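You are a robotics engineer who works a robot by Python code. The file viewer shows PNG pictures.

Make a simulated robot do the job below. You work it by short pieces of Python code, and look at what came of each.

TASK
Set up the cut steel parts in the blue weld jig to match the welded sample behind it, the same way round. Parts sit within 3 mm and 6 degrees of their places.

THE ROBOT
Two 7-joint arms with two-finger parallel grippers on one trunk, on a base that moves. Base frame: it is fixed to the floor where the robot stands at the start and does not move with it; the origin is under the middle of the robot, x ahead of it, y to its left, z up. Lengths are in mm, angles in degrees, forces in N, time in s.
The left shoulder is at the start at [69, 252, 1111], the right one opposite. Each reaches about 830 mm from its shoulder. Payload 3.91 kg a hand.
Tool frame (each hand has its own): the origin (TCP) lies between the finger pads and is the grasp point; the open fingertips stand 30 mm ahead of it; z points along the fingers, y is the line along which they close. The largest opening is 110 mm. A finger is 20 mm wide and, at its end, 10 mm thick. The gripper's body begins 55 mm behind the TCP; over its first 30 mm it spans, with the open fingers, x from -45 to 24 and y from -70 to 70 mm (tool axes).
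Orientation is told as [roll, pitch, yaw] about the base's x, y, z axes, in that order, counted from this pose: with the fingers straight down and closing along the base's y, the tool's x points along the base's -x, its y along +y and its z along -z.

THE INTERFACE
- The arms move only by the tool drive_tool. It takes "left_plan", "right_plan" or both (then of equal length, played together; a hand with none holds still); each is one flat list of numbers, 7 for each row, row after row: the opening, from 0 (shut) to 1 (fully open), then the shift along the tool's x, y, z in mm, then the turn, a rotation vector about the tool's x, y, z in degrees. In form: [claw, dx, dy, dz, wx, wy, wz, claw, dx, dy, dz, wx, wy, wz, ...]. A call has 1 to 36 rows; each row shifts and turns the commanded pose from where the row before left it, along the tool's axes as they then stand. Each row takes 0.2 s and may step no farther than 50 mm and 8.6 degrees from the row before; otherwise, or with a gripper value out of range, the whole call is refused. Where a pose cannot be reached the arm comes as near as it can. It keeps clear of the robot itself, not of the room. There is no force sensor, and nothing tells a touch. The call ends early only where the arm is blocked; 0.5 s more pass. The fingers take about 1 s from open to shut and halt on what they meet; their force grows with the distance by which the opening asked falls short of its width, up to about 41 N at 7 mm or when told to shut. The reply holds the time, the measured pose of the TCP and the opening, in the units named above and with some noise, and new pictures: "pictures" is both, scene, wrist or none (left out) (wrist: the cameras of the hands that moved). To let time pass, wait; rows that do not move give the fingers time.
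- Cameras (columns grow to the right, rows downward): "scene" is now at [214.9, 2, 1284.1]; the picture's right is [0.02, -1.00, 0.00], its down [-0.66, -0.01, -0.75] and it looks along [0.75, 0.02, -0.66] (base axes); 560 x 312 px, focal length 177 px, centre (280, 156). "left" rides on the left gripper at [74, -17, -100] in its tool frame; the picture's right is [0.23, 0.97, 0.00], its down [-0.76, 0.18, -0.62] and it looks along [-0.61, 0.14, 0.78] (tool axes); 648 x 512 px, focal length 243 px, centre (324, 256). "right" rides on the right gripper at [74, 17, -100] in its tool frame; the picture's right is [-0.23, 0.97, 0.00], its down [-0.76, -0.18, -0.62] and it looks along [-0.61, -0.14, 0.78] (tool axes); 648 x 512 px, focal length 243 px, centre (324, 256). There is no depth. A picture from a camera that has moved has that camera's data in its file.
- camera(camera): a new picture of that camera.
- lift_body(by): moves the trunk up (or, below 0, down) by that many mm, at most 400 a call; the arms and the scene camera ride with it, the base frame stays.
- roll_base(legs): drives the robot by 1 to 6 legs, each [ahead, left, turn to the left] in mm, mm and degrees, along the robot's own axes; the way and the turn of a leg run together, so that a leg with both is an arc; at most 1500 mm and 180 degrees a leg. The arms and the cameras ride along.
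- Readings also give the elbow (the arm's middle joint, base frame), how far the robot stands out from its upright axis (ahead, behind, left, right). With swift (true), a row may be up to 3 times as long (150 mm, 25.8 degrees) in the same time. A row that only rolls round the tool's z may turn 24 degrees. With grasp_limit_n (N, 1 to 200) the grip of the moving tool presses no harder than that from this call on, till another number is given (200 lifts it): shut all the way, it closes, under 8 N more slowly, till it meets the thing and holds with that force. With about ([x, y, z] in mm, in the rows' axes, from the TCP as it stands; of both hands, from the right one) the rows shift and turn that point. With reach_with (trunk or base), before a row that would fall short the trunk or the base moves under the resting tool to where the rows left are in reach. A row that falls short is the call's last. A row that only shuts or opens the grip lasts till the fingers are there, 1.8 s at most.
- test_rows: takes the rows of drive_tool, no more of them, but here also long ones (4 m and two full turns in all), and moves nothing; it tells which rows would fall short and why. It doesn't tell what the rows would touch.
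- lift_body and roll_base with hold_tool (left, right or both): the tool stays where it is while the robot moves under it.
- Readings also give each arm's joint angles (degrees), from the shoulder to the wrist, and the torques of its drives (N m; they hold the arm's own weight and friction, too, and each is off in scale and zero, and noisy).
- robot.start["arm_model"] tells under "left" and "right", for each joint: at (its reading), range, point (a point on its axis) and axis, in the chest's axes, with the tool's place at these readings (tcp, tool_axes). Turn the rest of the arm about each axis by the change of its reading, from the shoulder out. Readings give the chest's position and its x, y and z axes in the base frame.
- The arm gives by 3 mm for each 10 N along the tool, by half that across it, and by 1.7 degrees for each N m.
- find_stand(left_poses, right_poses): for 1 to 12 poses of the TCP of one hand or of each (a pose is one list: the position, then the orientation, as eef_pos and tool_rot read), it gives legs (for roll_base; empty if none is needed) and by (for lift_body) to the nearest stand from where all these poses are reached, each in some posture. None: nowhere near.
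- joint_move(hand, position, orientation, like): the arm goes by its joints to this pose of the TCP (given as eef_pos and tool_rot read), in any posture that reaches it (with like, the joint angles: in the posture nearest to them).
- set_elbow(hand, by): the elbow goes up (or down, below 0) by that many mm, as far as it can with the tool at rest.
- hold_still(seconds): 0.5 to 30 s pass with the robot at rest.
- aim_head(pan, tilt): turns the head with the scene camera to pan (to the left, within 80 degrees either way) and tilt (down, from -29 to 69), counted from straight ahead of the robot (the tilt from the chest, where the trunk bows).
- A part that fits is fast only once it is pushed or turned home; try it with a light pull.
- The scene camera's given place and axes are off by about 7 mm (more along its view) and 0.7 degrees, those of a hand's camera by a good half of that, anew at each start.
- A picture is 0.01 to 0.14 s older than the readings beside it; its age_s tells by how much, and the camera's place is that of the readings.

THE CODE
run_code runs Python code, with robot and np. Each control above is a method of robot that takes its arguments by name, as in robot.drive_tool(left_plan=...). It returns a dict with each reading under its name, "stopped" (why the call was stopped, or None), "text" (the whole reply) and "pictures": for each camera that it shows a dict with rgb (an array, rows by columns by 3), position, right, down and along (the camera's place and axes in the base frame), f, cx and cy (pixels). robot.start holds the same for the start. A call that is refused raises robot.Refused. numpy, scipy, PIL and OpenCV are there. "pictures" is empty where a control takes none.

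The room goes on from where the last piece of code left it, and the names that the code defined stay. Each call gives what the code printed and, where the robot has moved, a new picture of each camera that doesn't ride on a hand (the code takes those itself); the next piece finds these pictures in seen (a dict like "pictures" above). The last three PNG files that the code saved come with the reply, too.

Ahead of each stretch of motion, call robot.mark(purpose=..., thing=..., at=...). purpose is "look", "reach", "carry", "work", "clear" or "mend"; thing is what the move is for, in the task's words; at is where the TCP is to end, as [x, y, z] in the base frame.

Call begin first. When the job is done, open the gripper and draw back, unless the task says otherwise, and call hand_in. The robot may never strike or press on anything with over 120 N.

Request:
begin()

```text
The code runs in /workdir/runs/start0.
clock: 0.0
left_eef_pos: [483.9, 189.6, 1125.2]
left_tool_rot: [0.1, 0.0, 0.0]
left_grip_width: 110.2
left_joint angles: [130.7, 36.8, -69.9, 97.6, -75.8, 115.2, -114.3]
left_joint torques: [16.35, -1.33, 7.85, -0.99, -0.03, 0.14, 0.04]
left_elbow: [341.6, 432.7, 1180.8]
right_eef_pos: [363.7, -234.5, 1154.7]
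right_tool_rot: [0.1, -0.1, 0.0]
right_grip_width: 109.8
right_joint angles: [15.9, 138.7, 41.8, 119.1, -39.5, 82.5, -130.1]
right_joint torques: [9.46, 4.26, 5.72, -5.85, -0.04, -0.11, 0.12]
right_elbow: [150.9, -457.3, 1361.5]
trunk travel left (down, up): [-375.0, 139.0]
robot x, y, heading: [0.3, 0.8, 0.1]
stands out: [533.0, 300.0, 504.0, 535.0]
chest position: [52.4, -0.1, 1121.2]
chest axes: [[0.8749, 0.0, -0.4843], [0.0, 1.0, 0.0], [0.4843, 0.0, 0.8749]]
head pan, tilt: [1.2, 41.3]
at 0 s; pictures: scene
```

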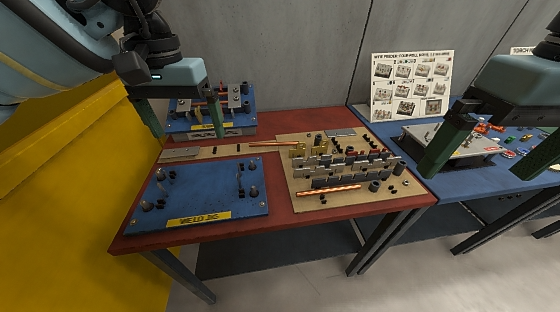

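```python
from PIL import Image
import json
print({k:v for k,v in robot.start.items() if k not in ('pictures','text')})
def save(p,name,scale=1,crop=None):
    im=Image.fromarray(np.asarray(p['rgb']).astype(np.uint8))
    if crop: im=im.crop(crop)
    if scale!=1: im=im.resize((int(im.width*scale),int(im.height*scale)),Image.LANCZOS)
    im.save(name)
P={}
for c in ['scene','left','right']:
    r=robot.camera(camera=c)
    P[c]=r['pictures'][c]
    print(c,{k:v for k,v in P[c].items() if k!='rgb'})
save(P['scene'],'s0.png',3)
save(P['left'],'l0.png',2)
save(P['right'],'r0.png',2)
```

```text
{'stopped': None, 'clock': 0.0, 'left_eef_pos': [483.9, 189.6, 1125.2], 'left_tool_rot': [0.1, 0.0, 0.0], 'left_grip_width': 110.2, 'left_joint angles': [130.7, 36.8, -69.9, 97.6, -75.8, 115.2, -114.3], 'left_joint torques': [16.35, -1.33, 7.85, -0.99, -0.03, 0.14, 0.04], 'left_elbow': [341.6, 432.7, 1180.8], 'right_eef_pos': [363.7, -234.5, 1154.7], 'right_tool_rot': [0.1, -0.1, 0.0], 'right_grip_width': 109.8, 'right_joint angles': [15.9, 138.7, 41.8, 119.1, -39.5, 82.5, -130.1], 'right_joint torques': [9.46, 4.26, 5.72, -5.85, -0.04, -0.11, 0.12], 'right_elbow': [150.9, -457.3, 1361.5], 'trunk travel left (down, up)': [-375.0, 139.0], 'robot x, y, heading': [0.3, 0.8, 0.1], 'stands out': [533.0, 300.0, 504.0, 535.0], 'chest position': [52.4, -0.1, 1121.2], 'chest axes': [[0.8749, 0.0, -0.4843], [0.0, 1.0, 0.0], [0.4843, 0.0, 0.8749]], 'head pan, tilt': [1.2, 41.3], 'arm_model': {'left': {'at': [130.72, 36.8, -69.9, 97.64, -75.82, 115.16, -114.27], 'range': [[-66.0, 170.0], [-23.0, 147.0], [-147.0, 147.0], [2.0, 144.0], [-164.0, 164.0], [-115.0, 115.0], [-172.0, 172.0]], 'point': [[20.0, 182.0, 0.0], [20.0, 252.0, 0.0], [80.6, 311.8, 52.2], [228.0, 428.8, 192.7], [258.7, 362.5, 265.0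], [283.7, 190.2, 380.4], [310.3, 190.2, 332.3]], 'axis': [[0.0, -1.0, 0.0], [-0.6524, 0.0, 0.7579], [-0.6069, -0.5991, -0.5223], [0.7687, -0.2751, -0.5775], [-0.1198, 0.8249, -0.5524], [0.7975, 0.4113, 0.4413], [-0.4842, 0.0002, 0.8749]], 'slides': [False, False, False, False, False, False, False], 'tcp': [375.7, 190.2, 214.2], 'tool_axes': [[-0.8749, -0.0002, -0.4842], [-0.0001, 1.0, -0.0003], [0.4842, -0.0002, -0.8749]]}, 'right': {'at': [15.92, 138.69, 41.78, 119.12, -39.49, 82.55, -130.1], 'range': [[-66.0, 170.0], [-23.0, 147.0], [-147.0, 147.0], [2.0, 144.0], [-164.0, 164.0], [-115.0, 115.0], [-172.0, 172.0]], 'point': [[20.0, -182.0, 0.0], [20.0, -252.0, 0.0], [-0.6, -317.9, 72.1], [-30.7, -456.7, 259.2], [33.7, -392.1, 306.6], [163.5, -233.7, 347.7], [190.2, -233.7, 299.6]], 'axis': [[0.0, -1.0, 0.0], [-0.9616, 0.0, -0.2743], [-0.206, -0.6602, 0.7223], [-0.7757, 0.5601, 0.2907], [0.6214, 0.7584, 0.1967], [-0.6688, 0.6442, -0.3712], [0.4854, 0.0001, -0.8743]], 'slides': [False, False, False, False, False, False, False], 'tcp': [255.7, -233.7, 181.6], 'tool_axes': [[-0.8743, 0.0, -0.4854], [-0.0001, 1.0, 0.0001], [0.4854, 0.0001, -0.8743]]}}}
scene {'position': array([ 214.9,    2. , 1284.1]), 'right': array([ 0.0216, -0.9998,  0.    ]), 'down': array([-0.6593, -0.0142, -0.7517]), 'along': array([ 0.7516,  0.0162, -0.6595]), 'f': 177.4, 'cx': 280.0, 'cy': 156.0, 'age_s': 0.023}
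left {'position': array([ 410.5,  173.3, 1225.1]), 'right': array([-2.259e-01,  9.741e-01,  5.000e-04]), 'down': array([0.7627, 0.1766, 0.6222]), 'along': array([ 0.606 ,  0.141 , -0.7829]), 'f': 242.8, 'cx': 324.0, 'cy': 256.0, 'age_s': 0.025}
right {'position': array([ 287.1, -217.6, 1256.6]), 'right': array([0.2279, 0.9736, 0.0017]), 'down': array([ 0.7618, -0.1794,  0.6224]), 'along': array([ 0.6064, -0.1406, -0.7826]), 'f': 242.8, 'cx': 324.0, 'cy': 256.0, 'age_s': 0.045}
at 0 s; pictures: s0.png, l0.png, r0.png
```

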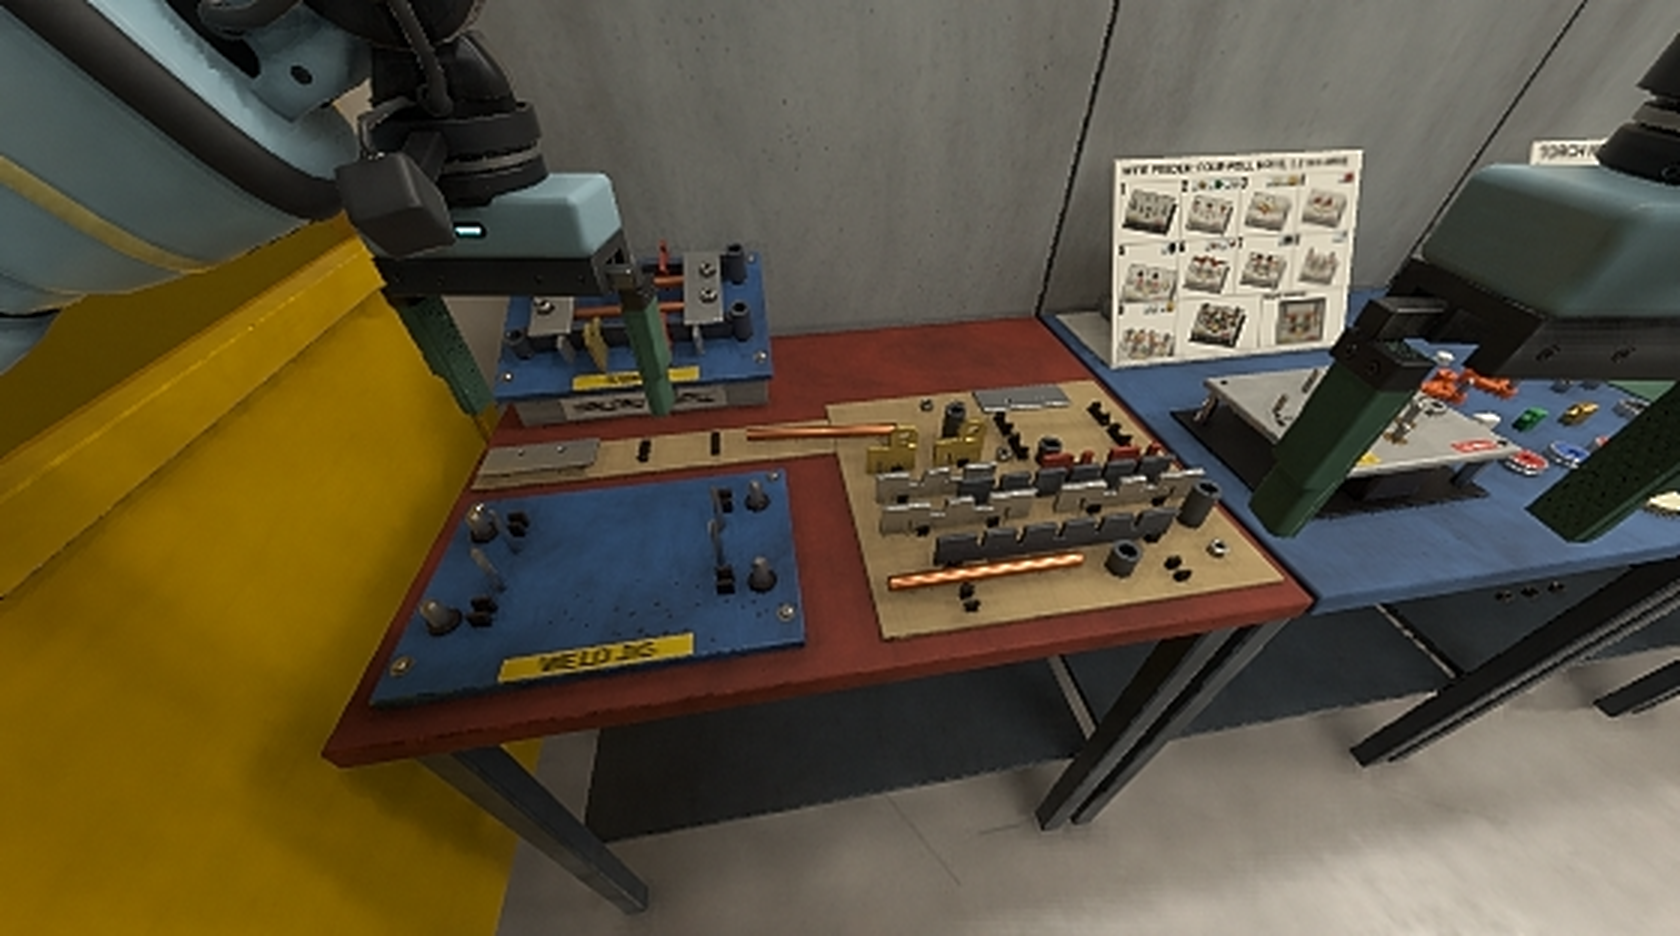

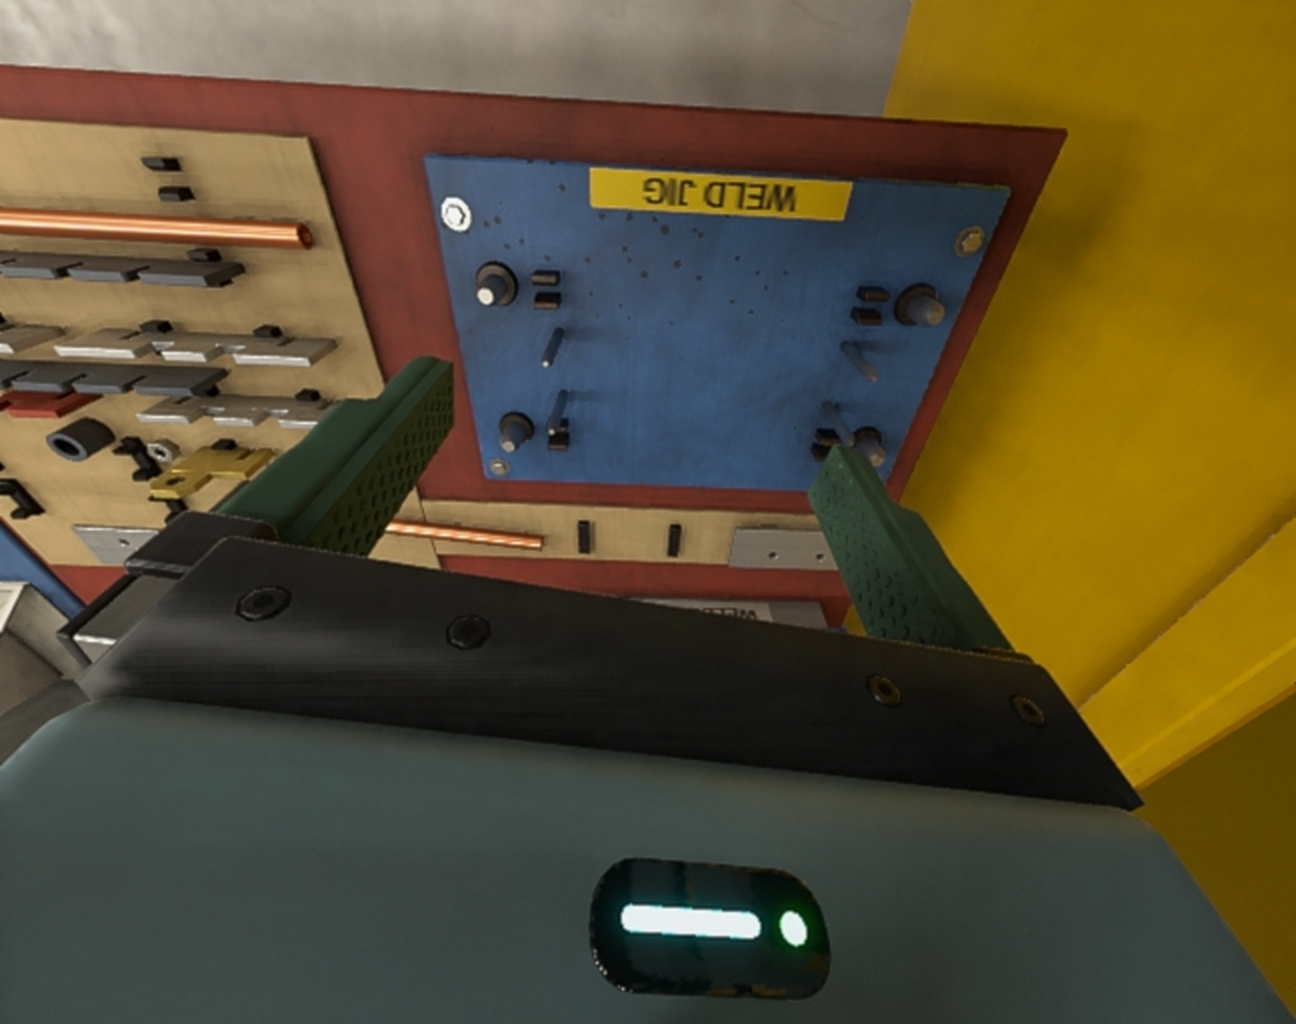

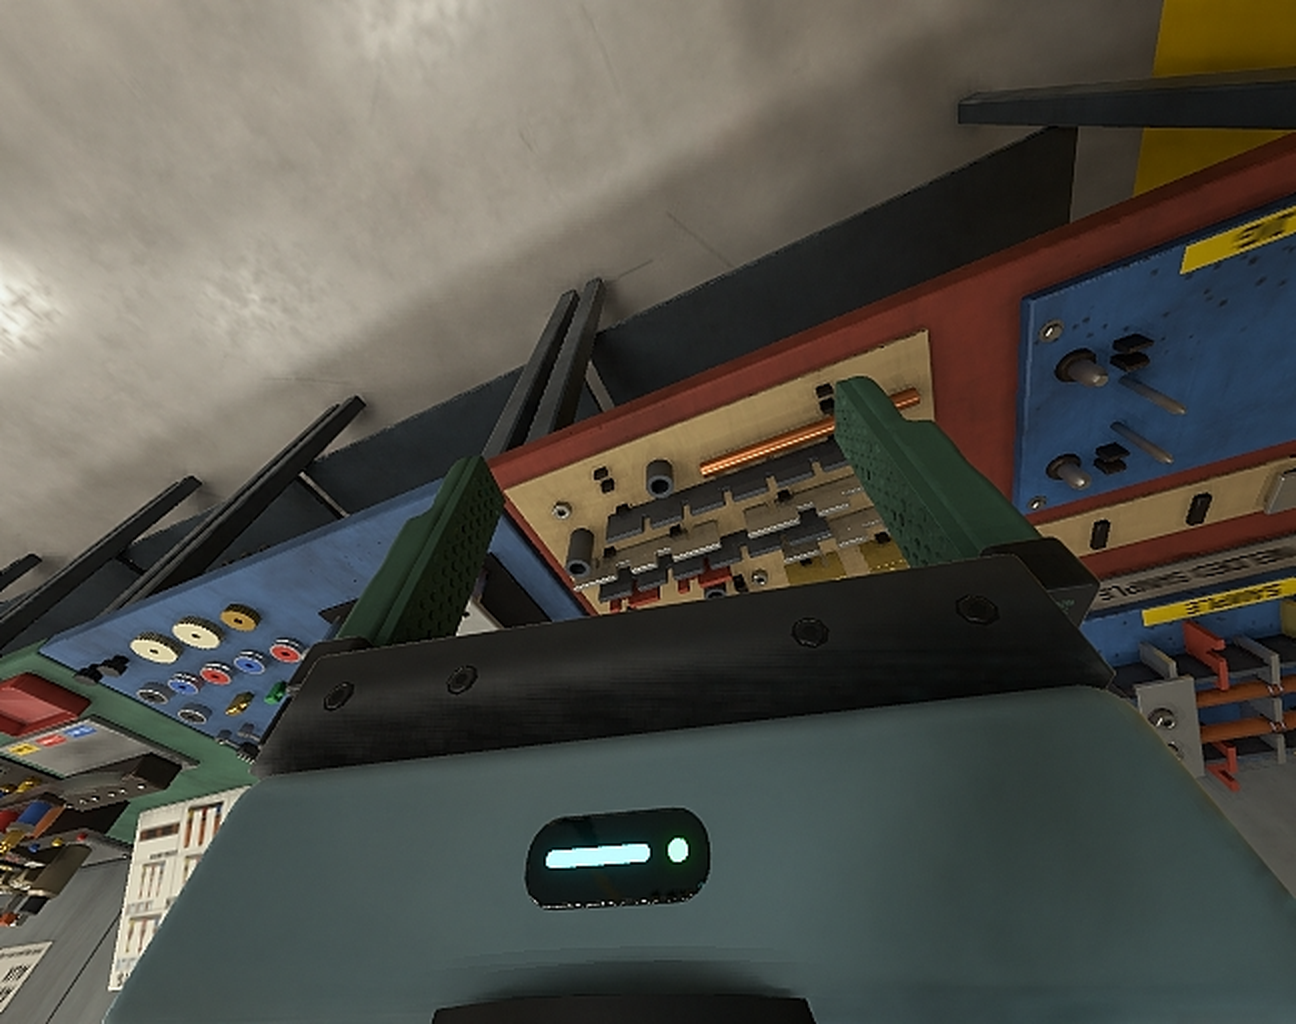

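```python
import time
save(P['scene'],'s1.png',8,(150,60,300,170))
save(P['scene'],'s2.png',8,(265,110,440,220))
im=Image.fromarray(P['left']['rgb']).rotate(180).crop((100,200,648,512)).resize((1644,936),Image.LANCZOS); im.save('l1.png')
```

```text
at 0 s; pictures: s1.png, s2.png, l1.png
```

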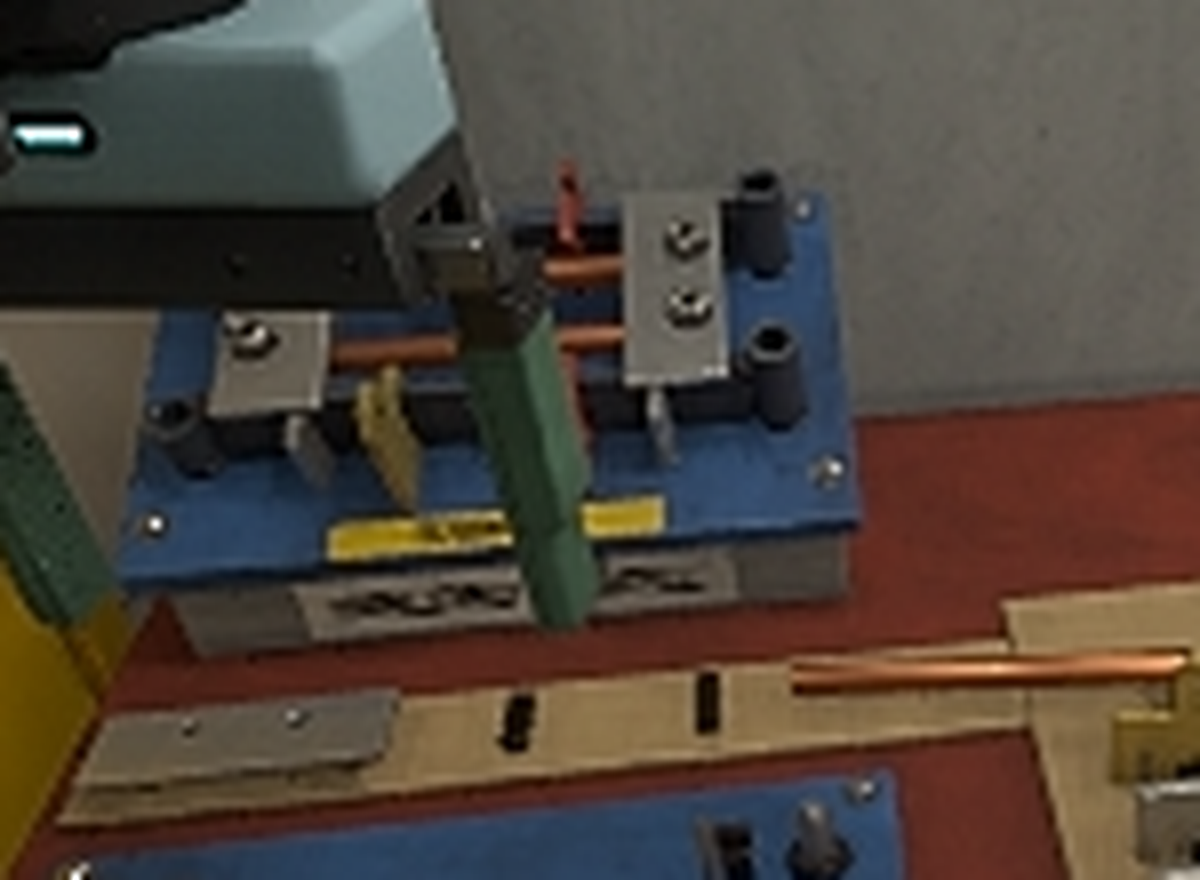

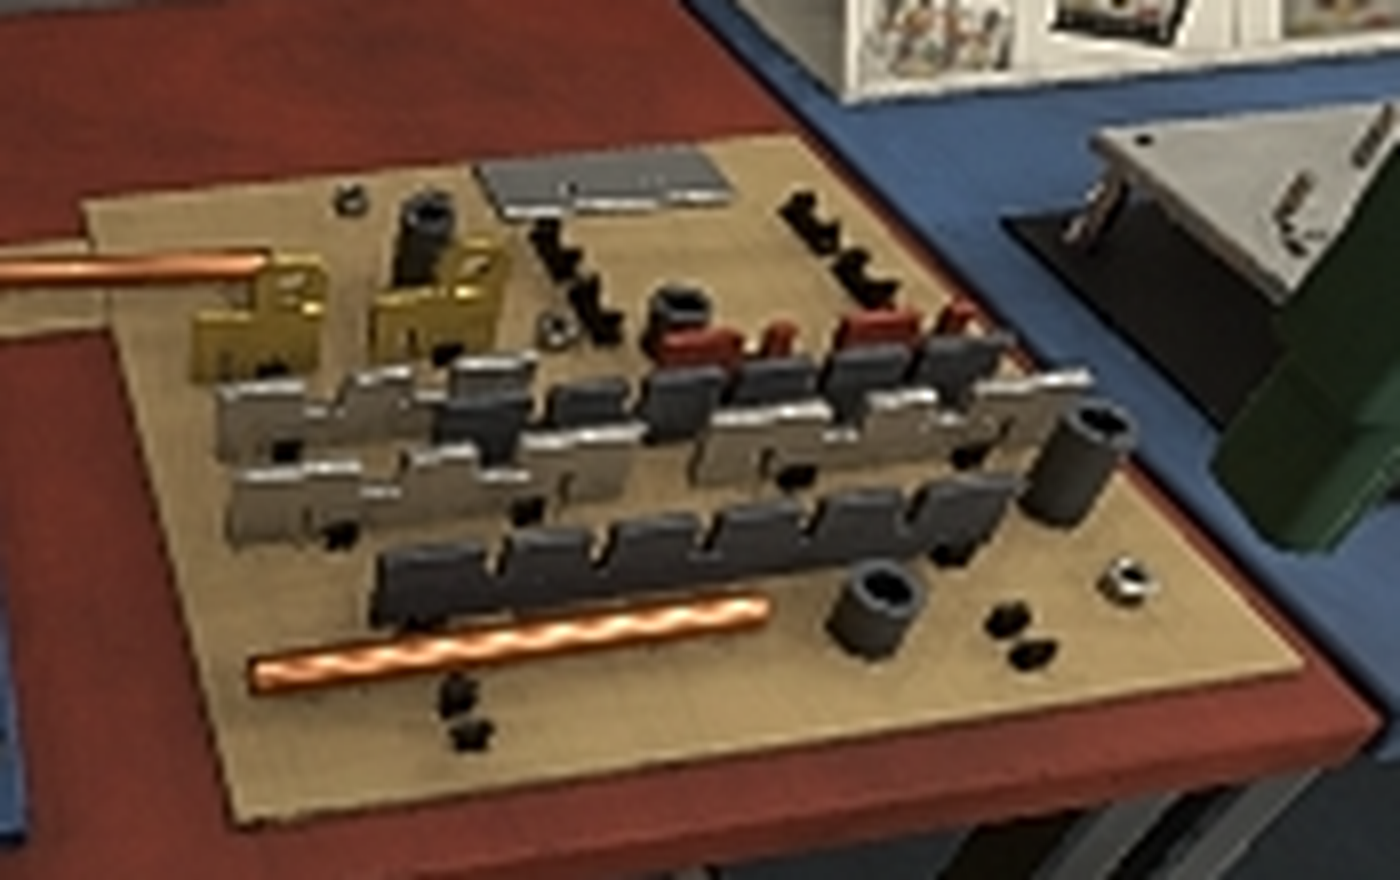

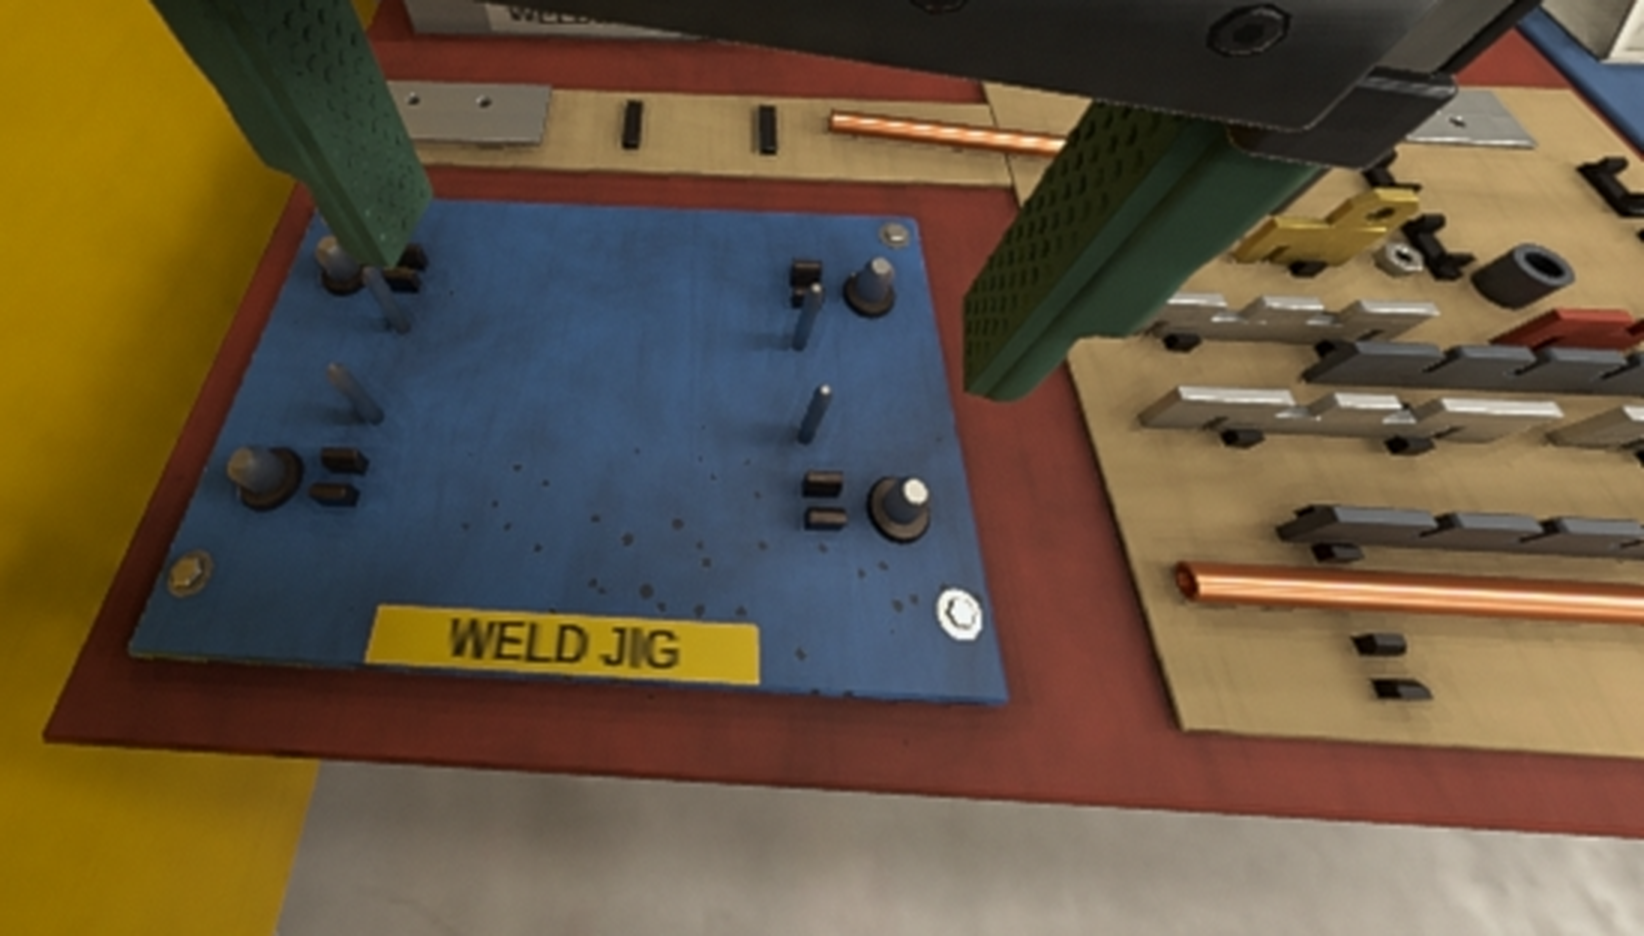

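```python
import cv2, pickle
from scipy.spatial.transform import Rotation as Rot
from scipy.optimize import least_squares
np.set_printoptions(precision=2,suppress=True,linewidth=160)
def ray(p,u,v):
    d=np.array(p['along'])+np.array(p['right'])*(u-p['cx'])/p['f']+np.array(p['down'])*(v-p['cy'])/p['f']
    return np.array(p['position'],float),d/np.linalg.norm(d)
def proj(p,X):
    X=np.asarray(X,float)-np.array(p['position'])
    z=X@np.array(p['along'])
    return np.stack([p['cx']+p['f']*(X@np.array(p['right']))/z,p['cy']+p['f']*(X@np.array(p['down']))/z],-1)
def tri(obs):
    A=np.zeros((3,3));b=np.zeros(3)
    for p,u,v in obs:
        o,d=ray(p,u,v);M=np.eye(3)-np.outer(d,d);A+=M;b+=M@o
    X=np.linalg.solve(A,b)
    return X,[np.round(proj(p,X)-[u,v],1) for p,u,v in obs]
def onz(p,u,v,z):
    o,d=ray(p,u,v);return o+d*(z-o[2])/d[2]
S,L,R=P['scene'],P['left'],P['right']
print(tri([(L,455/2,214/2),(S,786/3,611/3),(R,1050/2,330/2)]))
print(tri([(L,970/2,241/2),(S,401/3,665/3)]))
print(tri([(L,499/2,467/2),(S,774/3,477/3),(R,1037/2,503/2)]))
print('board corner',tri([(L,309/2,138/2),(S,884/3,638/3),(R,928/2,330/2)]))
print('table corner',tri([(L,1066/2,130/2),(S,322/3,752/3)]))
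print('table corner R',tri([(R,487/2,463/2),(S,1312/3,598/3)]))
for n,(u,v) in dict(boardNR=(1283,580),boardFR=(1095,380),boardFL=(826,406),tabFR=(1036,319),stripL=(472,488),samplebase=(770,405),samplebaseL=(522,426)).items():
    print(n,onz(S,u/3,v/3,870))
```

```text
(array([482.86,  60.82, 871.21]), [array([-3.9,  1.9]), array([-1.8,  2. ]), array([-0.3,  1.4])])
(array([423.94, 373.36, 880.13]), [array([-9.1,  1.5]), array([-5.1,  0.6])])
(array([668.41,  94.9 , 868.07]), [array([-2.6,  0. ]), array([-1.9,  0.6]), array([-1.5,  0.8])])
board corner (array([464.93, -27.08, 860.09]), [array([-4.1,  2.3]), array([-1.6,  1.9]), array([-0.2,  0.7])])
table corner (array([361.9 , 399.38, 867.4 ]), [array([-10.4,   2.1]), array([-5.8,  0.7])])
table corner R (array([ 494.96, -412.05,  884.73]), [array([2.6, 3.6]), array([2.2, 2.8])])
boardNR [ 534.37 -412.77  870.  ]
boardFR [ 888.79 -354.3   870.  ]
boardFL [814.29  33.97 870.  ]
tabFR [1085.56 -318.95  870.  ]
stripL [643.53 427.69 870.  ]
samplebase [815.02 110.43 870.  ]
samplebaseL [760.47 426.13 870.  ]
at 0 s; pictures: none, as the robot has not moved
```

```python
from scipy.ndimage import map_coordinates, gaussian_filter
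def edge_trace(p,a,b,n=30,w=5,chan=None):
    img=np.asarray(p['rgb']).astype(float)
    a=np.array(a,float);b=np.array(b,float);t=(b-a)/np.linalg.norm(b-a);nn=np.array([-t[1],t[0]])
    out=[]
    s=np.arange(-w,w+.01,0.1)
    for k in np.linspace(0,1,n):
        c=a+(b-a)*k
        prof=0
        for dt in (-2,-1,0,1,2):
            pts=c[None]+s[:,None]*nn[None]+dt*t
            prof=prof+np.stack([map_coordinates(img[...,ch],[pts[:,1]-.5,pts[:,0]-.5],order=1,mode='nearest') for ch in range(3)],-1)
        g=gaussian_filter(prof,(6,0),order=(1,0))
        m=np.linalg.norm(g,axis=1) if chan is None else np.abs(g@np.array(chan))
        out.append(s[np.argmax(m)])
    return np.array(out)
print('L table edge',edge_trace(L,(5,33.5),(525,64.5)))
print('S table edge',edge_trace(S,(116,255.5),(428,205.5),chan=(1,-.5,-.5)))
print('S seam',edge_trace(S,(371,3),(347,100),n=15))
print('R table edge',edge_trace(R,(260,227),(640,70),chan=(1,-.5,-.5),w=6))
```

```text
L table edge [-1.2 -1.1 -1.  -0.9 -0.9 -0.8 -0.9 -0.9 -1.  -1.  -1.  -1.1 -1.1 -1.  -1.  -0.8 -0.8 -0.7 -0.7 -0.7 -0.8 -0.8 -0.8 -0.8 -0.8 -0.8 -0.8 -0.8 -0.6 -0.5]
S table edge [0.6 0.8 2.8 0.6 0.6 3.9 3.7 0.5 0.7 0.7 0.7 0.7 0.6 0.8 0.6 0.7 0.7 0.8 0.7 0.8 0.9 0.9 0.8 0.8 0.9 0.9 1.  0.8 1.  0.8]
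S seam [ 0.1  0.1  0.1  0.3  0.3 -1.6  0.4  0.5  0.6  0.5  0.6  0.7  0.8  0.7  0.8]
R table edge [-3.5 -3.5 -3.5 -3.3 -3.2 -3.2 -3.1 -3.  -2.9 -2.8 -2.7 -2.7 -2.5 -2.5 -2.5 -2.3 -2.2 -2.2 -2.1 -1.9 -1.9 -1.8 -1.6 -1.5 -1.6 -1.6 -1.4 -1.5 -1.4 -5. ]
at 0 s; pictures: none, as the robot has not moved
```

```python
def adj(p,d):
    # d: shift along right,down,along (mm) ; rotation vector in camera axes (deg)
    M=np.stack([p['right'],p['down'],p['along']],1).astype(float)
    U,_,Vt=np.linalg.svd(M);M=U@Vt
    q=dict(p);q['position']=np.array(p['position'])+M@d[:3]
    M2=M@Rot.from_rotvec(np.radians(d[3:6])).as_matrix()
    q['right'],q['down'],q['along']=M2[:,0],M2[:,1],M2[:,2]
    return q
obs=[[('L',455/2,214/2),('S',786/3,611/3),('R',1050/2,330/2)],
[('L',970/2,241/2),('S',401/3,665/3)],
[('L',499/2,467/2),('S',774/3,477/3),('R',1037/2,503/2)],
[('L',309/2,138/2),('S',884/3,638/3),('R',928/2,330/2)],
[('L',1066/2,128/2),('S',322/3,752/3)],
[('R',487/2,460/2),('S',1312/3,598/3)],
[('R',562/2,510/2),('S',1218/3,547/3)],
[('R',659/2,484/2),('S',1127/3,551/3)],
[('L',485/2,295/2),('R',1099/2,379/2),('S',762/3,560/3)],
[('L',163/2,451/2),('R',759/2,577/2),('S',1004/3,453/3)],
[('L',67/2,445/2),('S',1050/3,443/3)],
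]
def res(x):
    C={'S':adj(S,x[:6]),'L':adj(L,x[6:12]),'R':adj(R,x[12:18])}
    r=[]
    for o in obs:
        X,e=tri([(C[c],u,v) for c,u,v in o])
        for c,u,v in o: r+=list((proj(C[c],X)-[u,v])/0.7)
    r+=list(x[:6]/[5,5,12,.5,.5,.5])+list(x[6:12]/[3,3,6,.3,.3,.3])+list(x[12:]/[3,3,6,.3,.3,.3])
    return np.array(r)
sol=least_squares(res,np.zeros(18));print(sol.x.reshape(3,6),np.abs(sol.fun).max())
S1,L1,R1=adj(S,sol.x[:6]),adj(L,sol.x[6:12]),adj(R,sol.x[12:])
C={'S':S1,'L':L1,'R':R1}
for o in obs: print(tri([(C[c],u,v) for c,u,v in o]))
for n,(u,v,z) in dict(boardNR=(1283,580,860),boardFR=(1095,380,860),boardFL=(826,406,860),tabFR=(1036,319,857),stripL=(472,488,860),samplebase=(770,405,857),samplebaseL=(522,426,857),plateR=(1022,398,875),plateL=(540,457,875),tubeF=(822,432,885),tubeN=(985,571,880),nutF=(926,405,865),bushF=(955,410,905),bushR=(1206,489,905),red2=(1135,452,900),railN=(1058,527,890),railF=(1065,473,890)).items():
    print(n,onz(S1,u/3,v/3,z))
```

```text
[[ -5.35   3.74 -15.35  -0.03  -0.13   0.43]
 [ -2.1    0.55   2.58   0.07  -0.02   0.08]
 [  0.05   0.62  -0.8   -0.09   0.07  -0.24]] 1.8859056475281883
(array([481.92,  64.16, 868.09]), [array([0.5, 0.2]), array([0.4, 0. ]), array([ 0.4, -0.1])])
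(array([422.38, 386.16, 871.37]), [array([-0.2,  0. ]), array([-0.1,  0. ])])
(array([666.5 ,  97.76, 868.44]), [array([-0.1, -0.5]), array([-0.3, -0.2]), array([-0.4,  0.1])])
(array([464.08, -24.9 , 855.87]), [array([-0.1,  0.5]), array([-0.1, -0.4]), array([-0.1, -1. ])])
(array([357.68, 413.21, 857.84]), [array([ 0.3, -0.1]), array([ 0.2, -0. ])])
(array([ 491.98, -415.37,  878.77]), [array([0.9, 1.3]), array([0.8, 1. ])])
(array([ 568.35, -373.58,  865.02]), [array([-0.3, -0.6]), array([-0.2, -0.4])])
(array([ 547.94, -267.24,  881.05]), [array([-0.2, -0.5]), array([-0.1, -0.3])])
(array([517.18,  89.74, 897.43]), [array([-0.5, -0.1]), array([-0.3,  0.3]), array([-0.3,  0.1])])
(array([ 717.7 , -184.65,  863.89]), [array([-0.3, -0.5]), array([-0.3,  0.5]), array([-0.3,  0.1])])
(array([ 711.61, -236.04,  885.33]), [array([-0.1,  0. ]), array([-0.,  0.])])
boardNR [ 529.39 -419.75  860.  ]
boardFR [ 896.34 -360.64  860.  ]
boardFL [824.82  41.44 860.  ]
tabFR [1106.54 -327.14  857.  ]
stripL [651.51 455.2  860.  ]
samplebase [831.02 122.01 857.  ]
samplebaseL [778.02 456.18 857.  ]
plateR [ 824.69 -231.29  875.  ]
plateL [691.47 385.73 875.  ]
tubeF [731.65  42.3  885.  ]
tubeN [ 521.09 -123.01  880.  ]
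nutF [821.15 -98.98 865.  ]
bushF [ 752.26 -124.17  905.  ]
bushR [ 611.31 -365.39  905.  ]
red2 [ 677.63 -319.81  900.  ]
railN [ 569.62 -203.73  890.  ]
railF [ 651.81 -235.16  890.  ]
at 0 s; pictures: none, as the robot has not moved
```

```python
jig=[[485,365,890],[625,390,890],[520,90,890],[640,112,890]]
board=[[568,-373,875],[611,-365,890],[825,-231,880],[821,-99,875],[521,-123,880],[678,-320,890],[731,42,880]]
def fs(**k):
    try:
        r=robot.find_stand(**k); return r['text']
    except Exception as e: return str(e)
for yaw in (10,100,-80):
    print('R all',yaw,fs(right_poses=[p+[0,0,yaw] for p in jig+board]))
    print('L all',yaw,fs(left_poses=[p+[0,0,yaw] for p in jig+board+[[691,385,880]]]))
    print('R board+rightjig',yaw,fs(right_poses=[p+[0,0,yaw] for p in jig[2:]+board]))
print(robot.start['text'] if 'text' in robot.start else '')
```

```text
R all 10 legs: [[150.0, 150.0, 0.0], [0.0, 0.0, 30.0]]
by: 100.0
L all 10 legs: [[225.0, -225.0, 0.0], [0.0, 0.0, -15.0]]
by: 100.0
R board+rightjig 10 legs: [[300.0, 0.0, 0.0]]
by: 100.0
R all 100 legs: [[150.0, 150.0, 0.0], [0.0, 0.0, 15.0]]
by: -200.0
L all 100 legs: [[225.0, -225.0, 0.0], [0.0, 0.0, -15.0]]
by: 100.0
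R board+rightjig 100 legs: [[300.0, 0.0, 0.0]]
by: 100.0
R all -80 legs: [[150.0, 150.0, 0.0], [0.0, 0.0, 30.0]]
by: 100.0
L all -80 legs: [[225.0, -225.0, 0.0], [0.0, 0.0, -15.0]]
by: 100.0
R board+rightjig -80 legs: [[300.0, 0.0, 0.0]]
by: 100.0
clock: 0.0
left_eef_pos: [483.9, 189.6, 1125.2]
left_tool_rot: [0.1, 0.0, 0.0]
left_grip_width: 110.2
left_joint angles: [130.7, 36.8, -69.9, 97.6, -75.8, 115.2, -114.3]
left_joint torques: [16.35, -1.33, 7.85, -0.99, -0.03, 0.14, 0.04]
left_elbow: [341.6, 432.7, 1180.8]
right_eef_pos: [363.7, -234.5, 1154.7]
right_tool_rot: [0.1, -0.1, 0.0]
right_grip_width: 109.8
right_joint angles: [15.9, 138.7, 41.8, 119.1, -39.5, 82.5, -130.1]
right_joint torques: [9.46, 4.26, 5.72, -5.85, -0.04, -0.11, 0.12]
right_elbow: [150.9, -457.3, 1361.5]
trunk travel left (down, up): [-375.0, 139.0]
robot x, y, heading: [0.3, 0.8, 0.1]
stands out: [533.0, 300.0, 504.0, 535.0]
chest position: [52.4, -0.1, 1121.2]
chest axes: [[0.8749, 0.0, -0.4843], [0.0, 1.0, 0.0], [0.4843, 0.0, 0.8749]]
head pan, tilt: [1.2, 41.3]
at 0 s; pictures: scene
```

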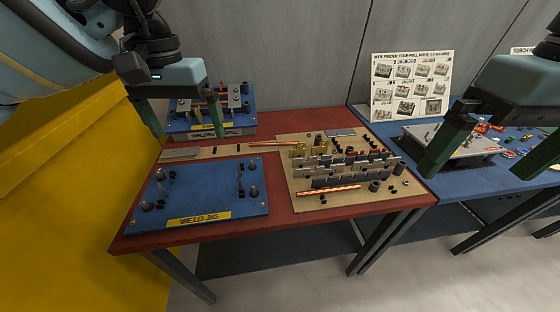

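```python
AM=robot.start['arm_model']
R0=np.diag([-1.,1,-1])
def rpy2R(r): return Rot.from_euler('xyz',r,degrees=True).as_matrix()@R0
def R2rpy(M): return Rot.from_matrix(M@R0.T).as_euler('xyz',degrees=True)
def fk(side,q):
    m=AM[side];Rm=np.eye(3);t=np.zeros(3);pts=[]
    for i in range(7):
        a=np.array(m['axis'][i]);a=a/np.linalg.norm(a);p=np.array(m['point'][i])
        pts.append(Rm@p+t)
        Ri=Rot.from_rotvec(a*np.radians(q[i]-m['at'][i])).as_matrix()
        t=Rm@(p-Ri@p)+t;Rm=Rm@Ri
    return Rm@np.array(m['tcp'])+t,Rm@np.array(m['tool_axes']).T,pts
chestR0=np.array(robot.start['chest axes']).T;chestP0=np.array(robot.start['chest position'])
p,M,pts=fk('left',AM['left']['at']);print(chestP0+chestR0@p,R2rpy(chestR0@M),chestP0+chestR0@pts[3])
def Rz(a): return Rot.from_euler('z',a,degrees=True).as_matrix()
def ik(side,pos,Mt,cP,cR,q0):
    rg=np.array(AM[side]['range']);mid=rg.mean(1);half=(rg[:,1]-rg[:,0])/2
    pc=cR.T@(np.array(pos)-cP);Mc=cR.T@Mt
    def f(q):
        p,M,_=fk(side,q)
        return np.r_[(p-pc),Rot.from_matrix(M@Mc.T).as_rotvec()*200,0.8*((q-mid)/half)**3]
    s=least_squares(f,np.clip(q0,rg[:,0]+1,rg[:,1]-1),bounds=(rg[:,0],rg[:,1]),max_nfev=60)
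    return s.x,np.linalg.norm(s.fun[:6]),np.minimum(s.x-rg[:,0],rg[:,1]-s.x)
tests=[[485,365,900],[625,390,900],[520,90,900],[520,90,990],[570,240,920],[568,-373,890],[825,-231,900],[821,-99,890],[521,-123,900],[521,-123,990],[678,-320,900],[691,385,900]]
for st in [(170,-230,-10),(150,-200,-20),(200,-250,0)]:
    cR=Rz(st[2])@chestR0;cP=Rz(st[2])@chestP0+[st[0],st[1],0]
    print('stand',st,'shoulder',cP+cR@[20,252,0])
    for t in tests:
        q,e,m=ik('left',t,rpy2R([0,0,-35]),cP,cR,np.array(AM['left']['at']))
        print(t,np.round(q),round(e,1),round(m.min()),np.round(cP+cR@fk('left',q)[2][3]))
```

```text
[ 484.84  190.1  1126.65] [-0.01  0.01  0.01] [ 345.2   428.7  1179.37]
stand (170, -230, -10) shoulder [ 282.58    5.94 1111.51]
[485, 365, 900] [   0.  147.  -67.  111. -152.  -32. -120.] 0.0 0 [ 453.  183. 1337.]
[625, 390, 900] [ -18.  147.  -53.   84. -151.  -47. -103.] 0.0 0 [ 520.  171. 1280.]
[520, 90, 900] [  50.  102.  -32.  144.  -91.   75. -156.] 2.4 0 [ 344.  329. 1172.]
[520, 90, 990] [  65.  102.  -24.  143.  -74.   89. -158.] 0.0 1 [ 327.  331. 1175.]
[570, 240, 920] [  54.  114.  -43.  128.  -90.   67. -172.] 43.7 0 [ 306.  318. 1228.]
[568, -373, 890] [ 122.    2.  -99.   95.  -88.   81. -112.] 0.0 25 [ 608.  -70. 1125.]
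[825, -231, 900] [ 119.   13.  -96.   57.  -87.   86. -162.] 0.0 10 [ 617.   -4. 1112.]
[821, -99, 890] [ 119.   34.  -96.   73.  -88.   85. -166.] 0.0 6 [ 599.  113. 1108.]
[521, -123, 900] [ 121.   47.  -98.  141.  -93.   85. -111.] 0.0 3 [ 567.  181. 1118.]
[521, -123, 990] [ 132.   47.  -88.  139.  -75.   91. -112.] 0.0 5 [ 560.  183. 1169.]
[678, -320, 900] [ 122.   11.  -98.   85.  -86.   83. -131.] 0.0 32 [ 615.  -20. 1126.]
[691, 385, 900] [   4.  132.  -33.  102.  -90.   22. -172.] 100.9 0 [ 436.  242. 1292.]
stand (150, -200, -20) shoulder [ 301.84   12.8  1111.51]
[485, 365, 900] [   0.  145.  -80.  114. -137.  -34. -134.] 0.0 2 [ 495.  173. 1332.]
[625, 390, 900] [ -15.  143.  -65.   89. -142.  -47. -111.] 0.0 4 [ 550.  160. 1281.]
[520, 90, 900] [ 137.  107. -111.  144.  -93.   93. -157.] 17.1 0 [ 353.  341. 1079.]
[520, 90, 990] [  82.  113.  -43.  144.  -71.   86. -159.] 10.9 0 [ 339.  334. 1196.]
[570, 240, 920] [  73.  122.  -64.  131.  -90.   66. -172.] 40.2 0 [ 312.  324. 1232.]
[568, -373, 890] [ 122.   10.  -99.   97.  -88.   81. -109.] 0.0 33 [ 624.  -73. 1126.]
[825, -231, 900] [ 120.   25.  -96.   63.  -87.   85. -157.] 0.0 15 [ 636.   12. 1113.]
[821, -99, 890] [ 118.   46.  -94.   79.  -90.   85. -161.] 0.0 11 [ 615.  129. 1106.]
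[521, -123, 900] [ 120.   54.  -96.  143.  -94.   87. -106.] 0.0 1 [ 593.  176. 1111.]
[521, -123, 990] [ 131.   54.  -87.  142.  -75.   92. -107.] 0.0 2 [ 589.  177. 1160.]
[678, -320, 900] [ 122.   20.  -98.   88.  -87.   83. -128.] 0.0 32 [ 634.  -16. 1125.]
[691, 385, 900] [  16.  131.  -50.  106.  -90.   19. -172.] 95.8 0 [ 453.  242. 1302.]
stand (200, -250, 0) shoulder [ 269.9     1.9  1111.51]
[485, 365, 900] [   0.  147.  -54.  108. -164.  -31. -109.] 8.7 0 [ 414.  203. 1336.]
[625, 390, 900] [ 163.   83. -147.  102. -107.   79. -172.] 117.7 0 [ 327.  331. 1132.]
[520, 90, 900] [  97.   85.  -73.  142.  -95.   89. -158.] 0.0 2 [ 327.  331. 1098.]
[520, 90, 990] [ 113.   84.  -68.  140.  -78.  101. -157.] 0.0 4 [ 336.  329. 1116.]
[570, 240, 920] [  27.  111.  -14.  126.  -90.   67. -172.] 46.0 0 [ 302.  314. 1225.]
[568, -373, 890] [ 122.   -7.  -98.   94.  -88.   82. -114.] 0.0 16 [ 596.  -69. 1122.]
[825, -231, 900] [ 119.    2.  -95.   52.  -87.   86. -165.] 0.0 7 [ 604.  -17. 1110.]
[821, -99, 890] [ 119.   23.  -96.   69.  -88.   84. -169.] 0.0 3 [ 589.  102. 1109.]
[521, -123, 900] [ 123.   38.  -99.  139.  -93.   83. -114.] 0.0 5 [ 551.  182. 1127.]
[521, -123, 990] [ 133.   38.  -88.  138.  -75.   89. -116.] 0.0 6 [ 541.  185. 1179.]
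[678, -320, 900] [ 122.    1.  -97.   83.  -86.   83. -134.] 0.0 24 [ 603.  -23. 1125.]
[691, 385, 900] [ 158.   74. -147.   95. -104.   68. -172.] 114.9 0 [ 369.  317. 1159.]
at 0 s; pictures: none, as the robot has not moved
```

```python
tests=[([485,365,900],100),([625,390,900],100),([520,90,900],100),([520,90,990],100),([540,130,920],10),([570,240,920],10),([590,340,920],10),([590,340,920],190),([570,240,920],280),([568,-373,890],100),([611,-365,900],100),([825,-231,900],100),([821,-99,890],100),([521,-123,900],100),([521,-123,990],100),([678,-320,900],100),([691,385,900],100)]
for st in [(175,-280,-5),(150,-260,-15)]:
    cR=Rz(st[2])@chestR0;cP=Rz(st[2])@chestP0+[st[0],st[1],0]
    print('stand',st,'shoulder',cP+cR@[20,252,0])
    for t,yaw in tests:
        q0=np.array([110,60,-85,100,-88,85,np.clip(-160+yaw,-160,160)])
        q,e,m=ik('left',t,rpy2R([0,0,yaw]),cP,cR,q0)
        print(t,yaw,np.round(q),round(e,1),round(m.min()),np.round(cP+cR@fk('left',q)[2][3]))
```

```text
stand (175, -280, -5) shoulder [ 266.59  -35.15 1111.51]
[485, 365, 900] 100 [ 74. 117. -70. 100. -74.  66. -91.] 0.0 30 [ 213.  280. 1208.]
[625, 390, 900] 100 [ 85.  88. -59.  71. -90.  87. -93.] 0.0 28 [ 333.  292. 1105.]
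[520, 90, 900] 100 [ 53. 101. -34. 139. -91.  76. -32.] 0.0 5 [ 300.  293. 1162.]
[520, 90, 990] 100 [ 61. 102. -23. 137. -75.  89. -34.] 0.0 7 [ 287.  292. 1177.]
[540, 130, 920] 10 [  63.  102.  -40.  131.  -86.   79. -132.] 0.0 13 [ 285.  294. 1168.]
[570, 240, 920] 10 [  70.  104.  -51.  112.  -83.   79. -154.] 0.0 18 [ 272.  294. 1167.]
[590, 340, 920] 10 [ 111.   97.  -84.   90.  -89.   89. -172.] 0.4 0 [ 284.  299. 1116.]
[590, 340, 920] 190 [ 67. 100. -48.  90. -82.  81.   7.] 0.0 34 [ 288.  296. 1154.]
[570, 240, 920] 280 [ 69. 104. -49. 112. -83.  78. 116.] 0.0 32 [ 272.  294. 1170.]
[568, -373, 890] 100 [123.   4. -99. 101. -88.  81.  21.] 0.0 27 [ 599.  -70. 1128.]
[611, -365, 900] 100 [123.   6. -98.  95. -86.  82.  13.] 0.0 29 [ 599.  -60. 1133.]
[825, -231, 900] 100 [120.  13. -97.  57. -85.  85. -31.] 0.0 30 [ 600.  -21. 1115.]
[821, -99, 890] 100 [119.  32. -96.  70. -88.  84. -37.] 0.0 31 [ 577.   88. 1110.]
[521, -123, 900] 100 [120.  51. -96. 141. -94.  86.  15.] 0.0 3 [ 518.  185. 1113.]
[521, -123, 990] 100 [132.  51. -88. 140. -76.  91.  14.] 0.0 4 [ 512.  185. 1165.]
[678, -320, 900] 100 [123.  12. -99.  88. -86.  82.   1.] 0.0 33 [ 600.  -24. 1129.]
[691, 385, 900] 100 [111.  75. -82.  54. -91.  88. -97.] 0.0 27 [ 405.  269. 1099.]
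stand (150, -260, -15) shoulder [ 282.71  -34.77 1111.51]
[485, 365, 900] 100 [ 77. 128. -82. 102. -69.  60. -94.] 0.0 19 [ 229.  271. 1235.]
[625, 390, 900] 100 [ 70. 104. -62.  75. -74.  75. -94.] 0.0 40 [ 342.  290. 1163.]
[520, 90, 900] 100 [ 68. 113. -55. 141. -89.  67. -31.] 0.0 3 [ 311.  284. 1208.]
[520, 90, 990] 100 [ 75. 118. -42. 140. -72.  80. -36.] 0.0 4 [ 281.  280. 1224.]
[540, 130, 920] 10 [  74.  116.  -58.  134.  -84.   71. -132.] 0.0 10 [ 292.  285. 1209.]
[570, 240, 920] 10 [  80.  116.  -67.  114.  -80.   72. -155.] 0.0 17 [ 278.  288. 1198.]
[590, 340, 920] 10 [ 112.  110.  -86.   93.  -88.   87. -172.] 0.1 0 [ 284.  299. 1124.]
[590, 340, 920] 190 [ 74. 114. -66.  93. -74.  72.   5.] 0.0 33 [ 299.  288. 1197.]
[570, 240, 920] 280 [ 74. 118. -63. 114. -78.  69. 114.] 0.0 29 [ 282.  283. 1213.]
[568, -373, 890] 100 [123.  14. -99. 104. -89.  81.  24.] 0.0 34 [ 614.  -72. 1128.]
[611, -365, 900] 100 [123.  16. -99.  98. -87.  82.  16.] 0.0 33 [ 615.  -59. 1132.]
[825, -231, 900] 100 [120.  25. -97.  63. -86.  85. -27.] 0.0 30 [ 616.   -6. 1115.]
[821, -99, 890] 100 [118.  44. -95.  75. -89.  85. -34.] 0.0 30 [ 588.  101. 1107.]
[521, -123, 900] 100 [119.  61. -95. 144. -94.  87.  18.] 0.7 0 [ 535.  184. 1108.]
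[521, -123, 990] 100 [130.  61. -86. 143. -75.  94.  17.] 0.0 1 [ 532.  184. 1151.]
[678, -320, 900] 100 [122.  23. -98.  92. -87.  83.   4.] 0.0 32 [ 616.  -20. 1127.]
[691, 385, 900] 100 [ 81.  89. -55.  59. -89.  87. -95.] 0.0 28 [ 402.  277. 1106.]
at 0 s; pictures: none, as the robot has not moved
```

```python
VIEWS={}
def snap(name,cam='left',n=4):
    ims=[];poss=[];rots=[];cams=[]
    for i in range(n):
        r=robot.camera(camera=cam);p=r['pictures'][cam];ims.append(np.asarray(p['rgb']).astype(np.float32))
        cams.append(np.r_[p['position'],p['right'],p['down'],p['along']])
        if cam!='scene' and cam+'_eef_pos' in r:
            poss.append(r[cam+'_eef_pos']);rots.append(r[cam+'_tool_rot'])
    q=dict(p);q['rgb']=np.mean(ims,0);c=np.mean(cams,0)
    q['position'],q['right'],q['down'],q['along']=c[:3],c[3:6],c[6:9],c[9:]
    q['cam']=cam;q['cams']=np.array(cams)
    if poss:
        q['tcp']=np.mean(poss,0);q['Rt']=Rot.from_matrix([rpy2R(x) for x in rots]).mean().as_matrix();q['poss']=np.array(poss);q['rots']=np.array(rots)
    VIEWS[name]=q
    pickle.dump(VIEWS,open('views.pkl','wb'))
    return q
a=snap('L0',n=8);b=snap('R0','right');c=snap('S0','scene')
print(a['cams'],a.get('poss'),a.get('rots'))
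robot.mark(purpose='reach',thing='cut steel parts on the board',at=[664,-133,1125])
r=robot.roll_base(legs=[[177,-272,-5]]);print(r['text'])
a=snap('L1');b=snap('R1','right');c=snap('S1','scene')
def show(v,name,scale=2,crop=None,flip=True,gamma=1.0):
    a=np.clip(v['rgb'],0,255).astype(np.float32)
    if gamma!=1: a=255*(a/255)**gamma
    im=Image.fromarray(a.astype(np.uint8))
    if crop: im=im.crop(crop)
    im=im.resize((int(im.width*scale),int(im.height*scale)),Image.BICUBIC)
    if flip: im=im.rotate(180)
    im.save(name)
show(a,'a.png',2.5,(0,0,648,330));show(c,'c.png',3,flip=False)
```

```text
[[ 410.5   173.3  1225.1    -0.23    0.97    0.      0.76    0.18    0.62    0.61    0.14   -0.78]
 [ 410.5   173.3  1225.1    -0.23    0.97    0.      0.76    0.18    0.62    0.61    0.14   -0.78]
 [ 410.5   173.3  1225.1    -0.23    0.97    0.      0.76    0.18    0.62    0.61    0.14   -0.78]
 [ 410.5   173.3  1225.1    -0.23    0.97    0.      0.76    0.18    0.62    0.61    0.14   -0.78]
 [ 410.5   173.3  1225.1    -0.23    0.97    0.      0.76    0.18    0.62    0.61    0.14   -0.78]
 [ 410.5   173.3  1225.1    -0.23    0.97    0.      0.76    0.18    0.62    0.61    0.14   -0.78]
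 [ 410.5   173.3  1225.1    -0.23    0.97    0.      0.76    0.18    0.62    0.61    0.14   -0.78]
 [ 410.5   173.3  1225.1    -0.23    0.97    0.      0.76    0.18    0.62    0.61    0.14   -0.78]] None None
clock: 3.2
left_eef_pos: [663.1, -135.0, 1126.4]
left_tool_rot: [0.0, 0.0, -4.7]
left_grip_width: 110.2
left_joint angles: [130.7, 36.8, -69.9, 97.6, -75.8, 115.2, -114.3]
left_joint torques: [16.35, -0.88, 7.93, -1.24, -0.01, 0.08, 0.03]
left_elbow: [544.9, 111.0, 1176.5]
right_eef_pos: [506.1, -547.2, 1155.3]
right_tool_rot: [0.0, 0.0, -4.8]
right_grip_width: 109.8
right_joint angles: [15.9, 138.7, 41.8, 119.1, -39.5, 82.5, -130.1]
right_joint torques: [9.34, 4.67, 5.34, -5.22, -0.09, -0.01, 0.15]
right_elbow: [273.9, -753.8, 1360.6]
trunk travel left (down, up): [-375.0, 139.0]
robot x, y, heading: [165.4, -285.6, -4.8]
stands out: [533.0, 300.0, 505.0, 534.0]
chest position: [215.7, -287.9, 1120.7]
chest axes: [[0.8719, -0.0743, -0.4841], [0.0846, 0.9964, -0.0005], [0.4824, -0.0406, 0.875]]
head pan, tilt: [1.2, 41.3]
at 3 s; pictures: scene, a.png, c.png
```

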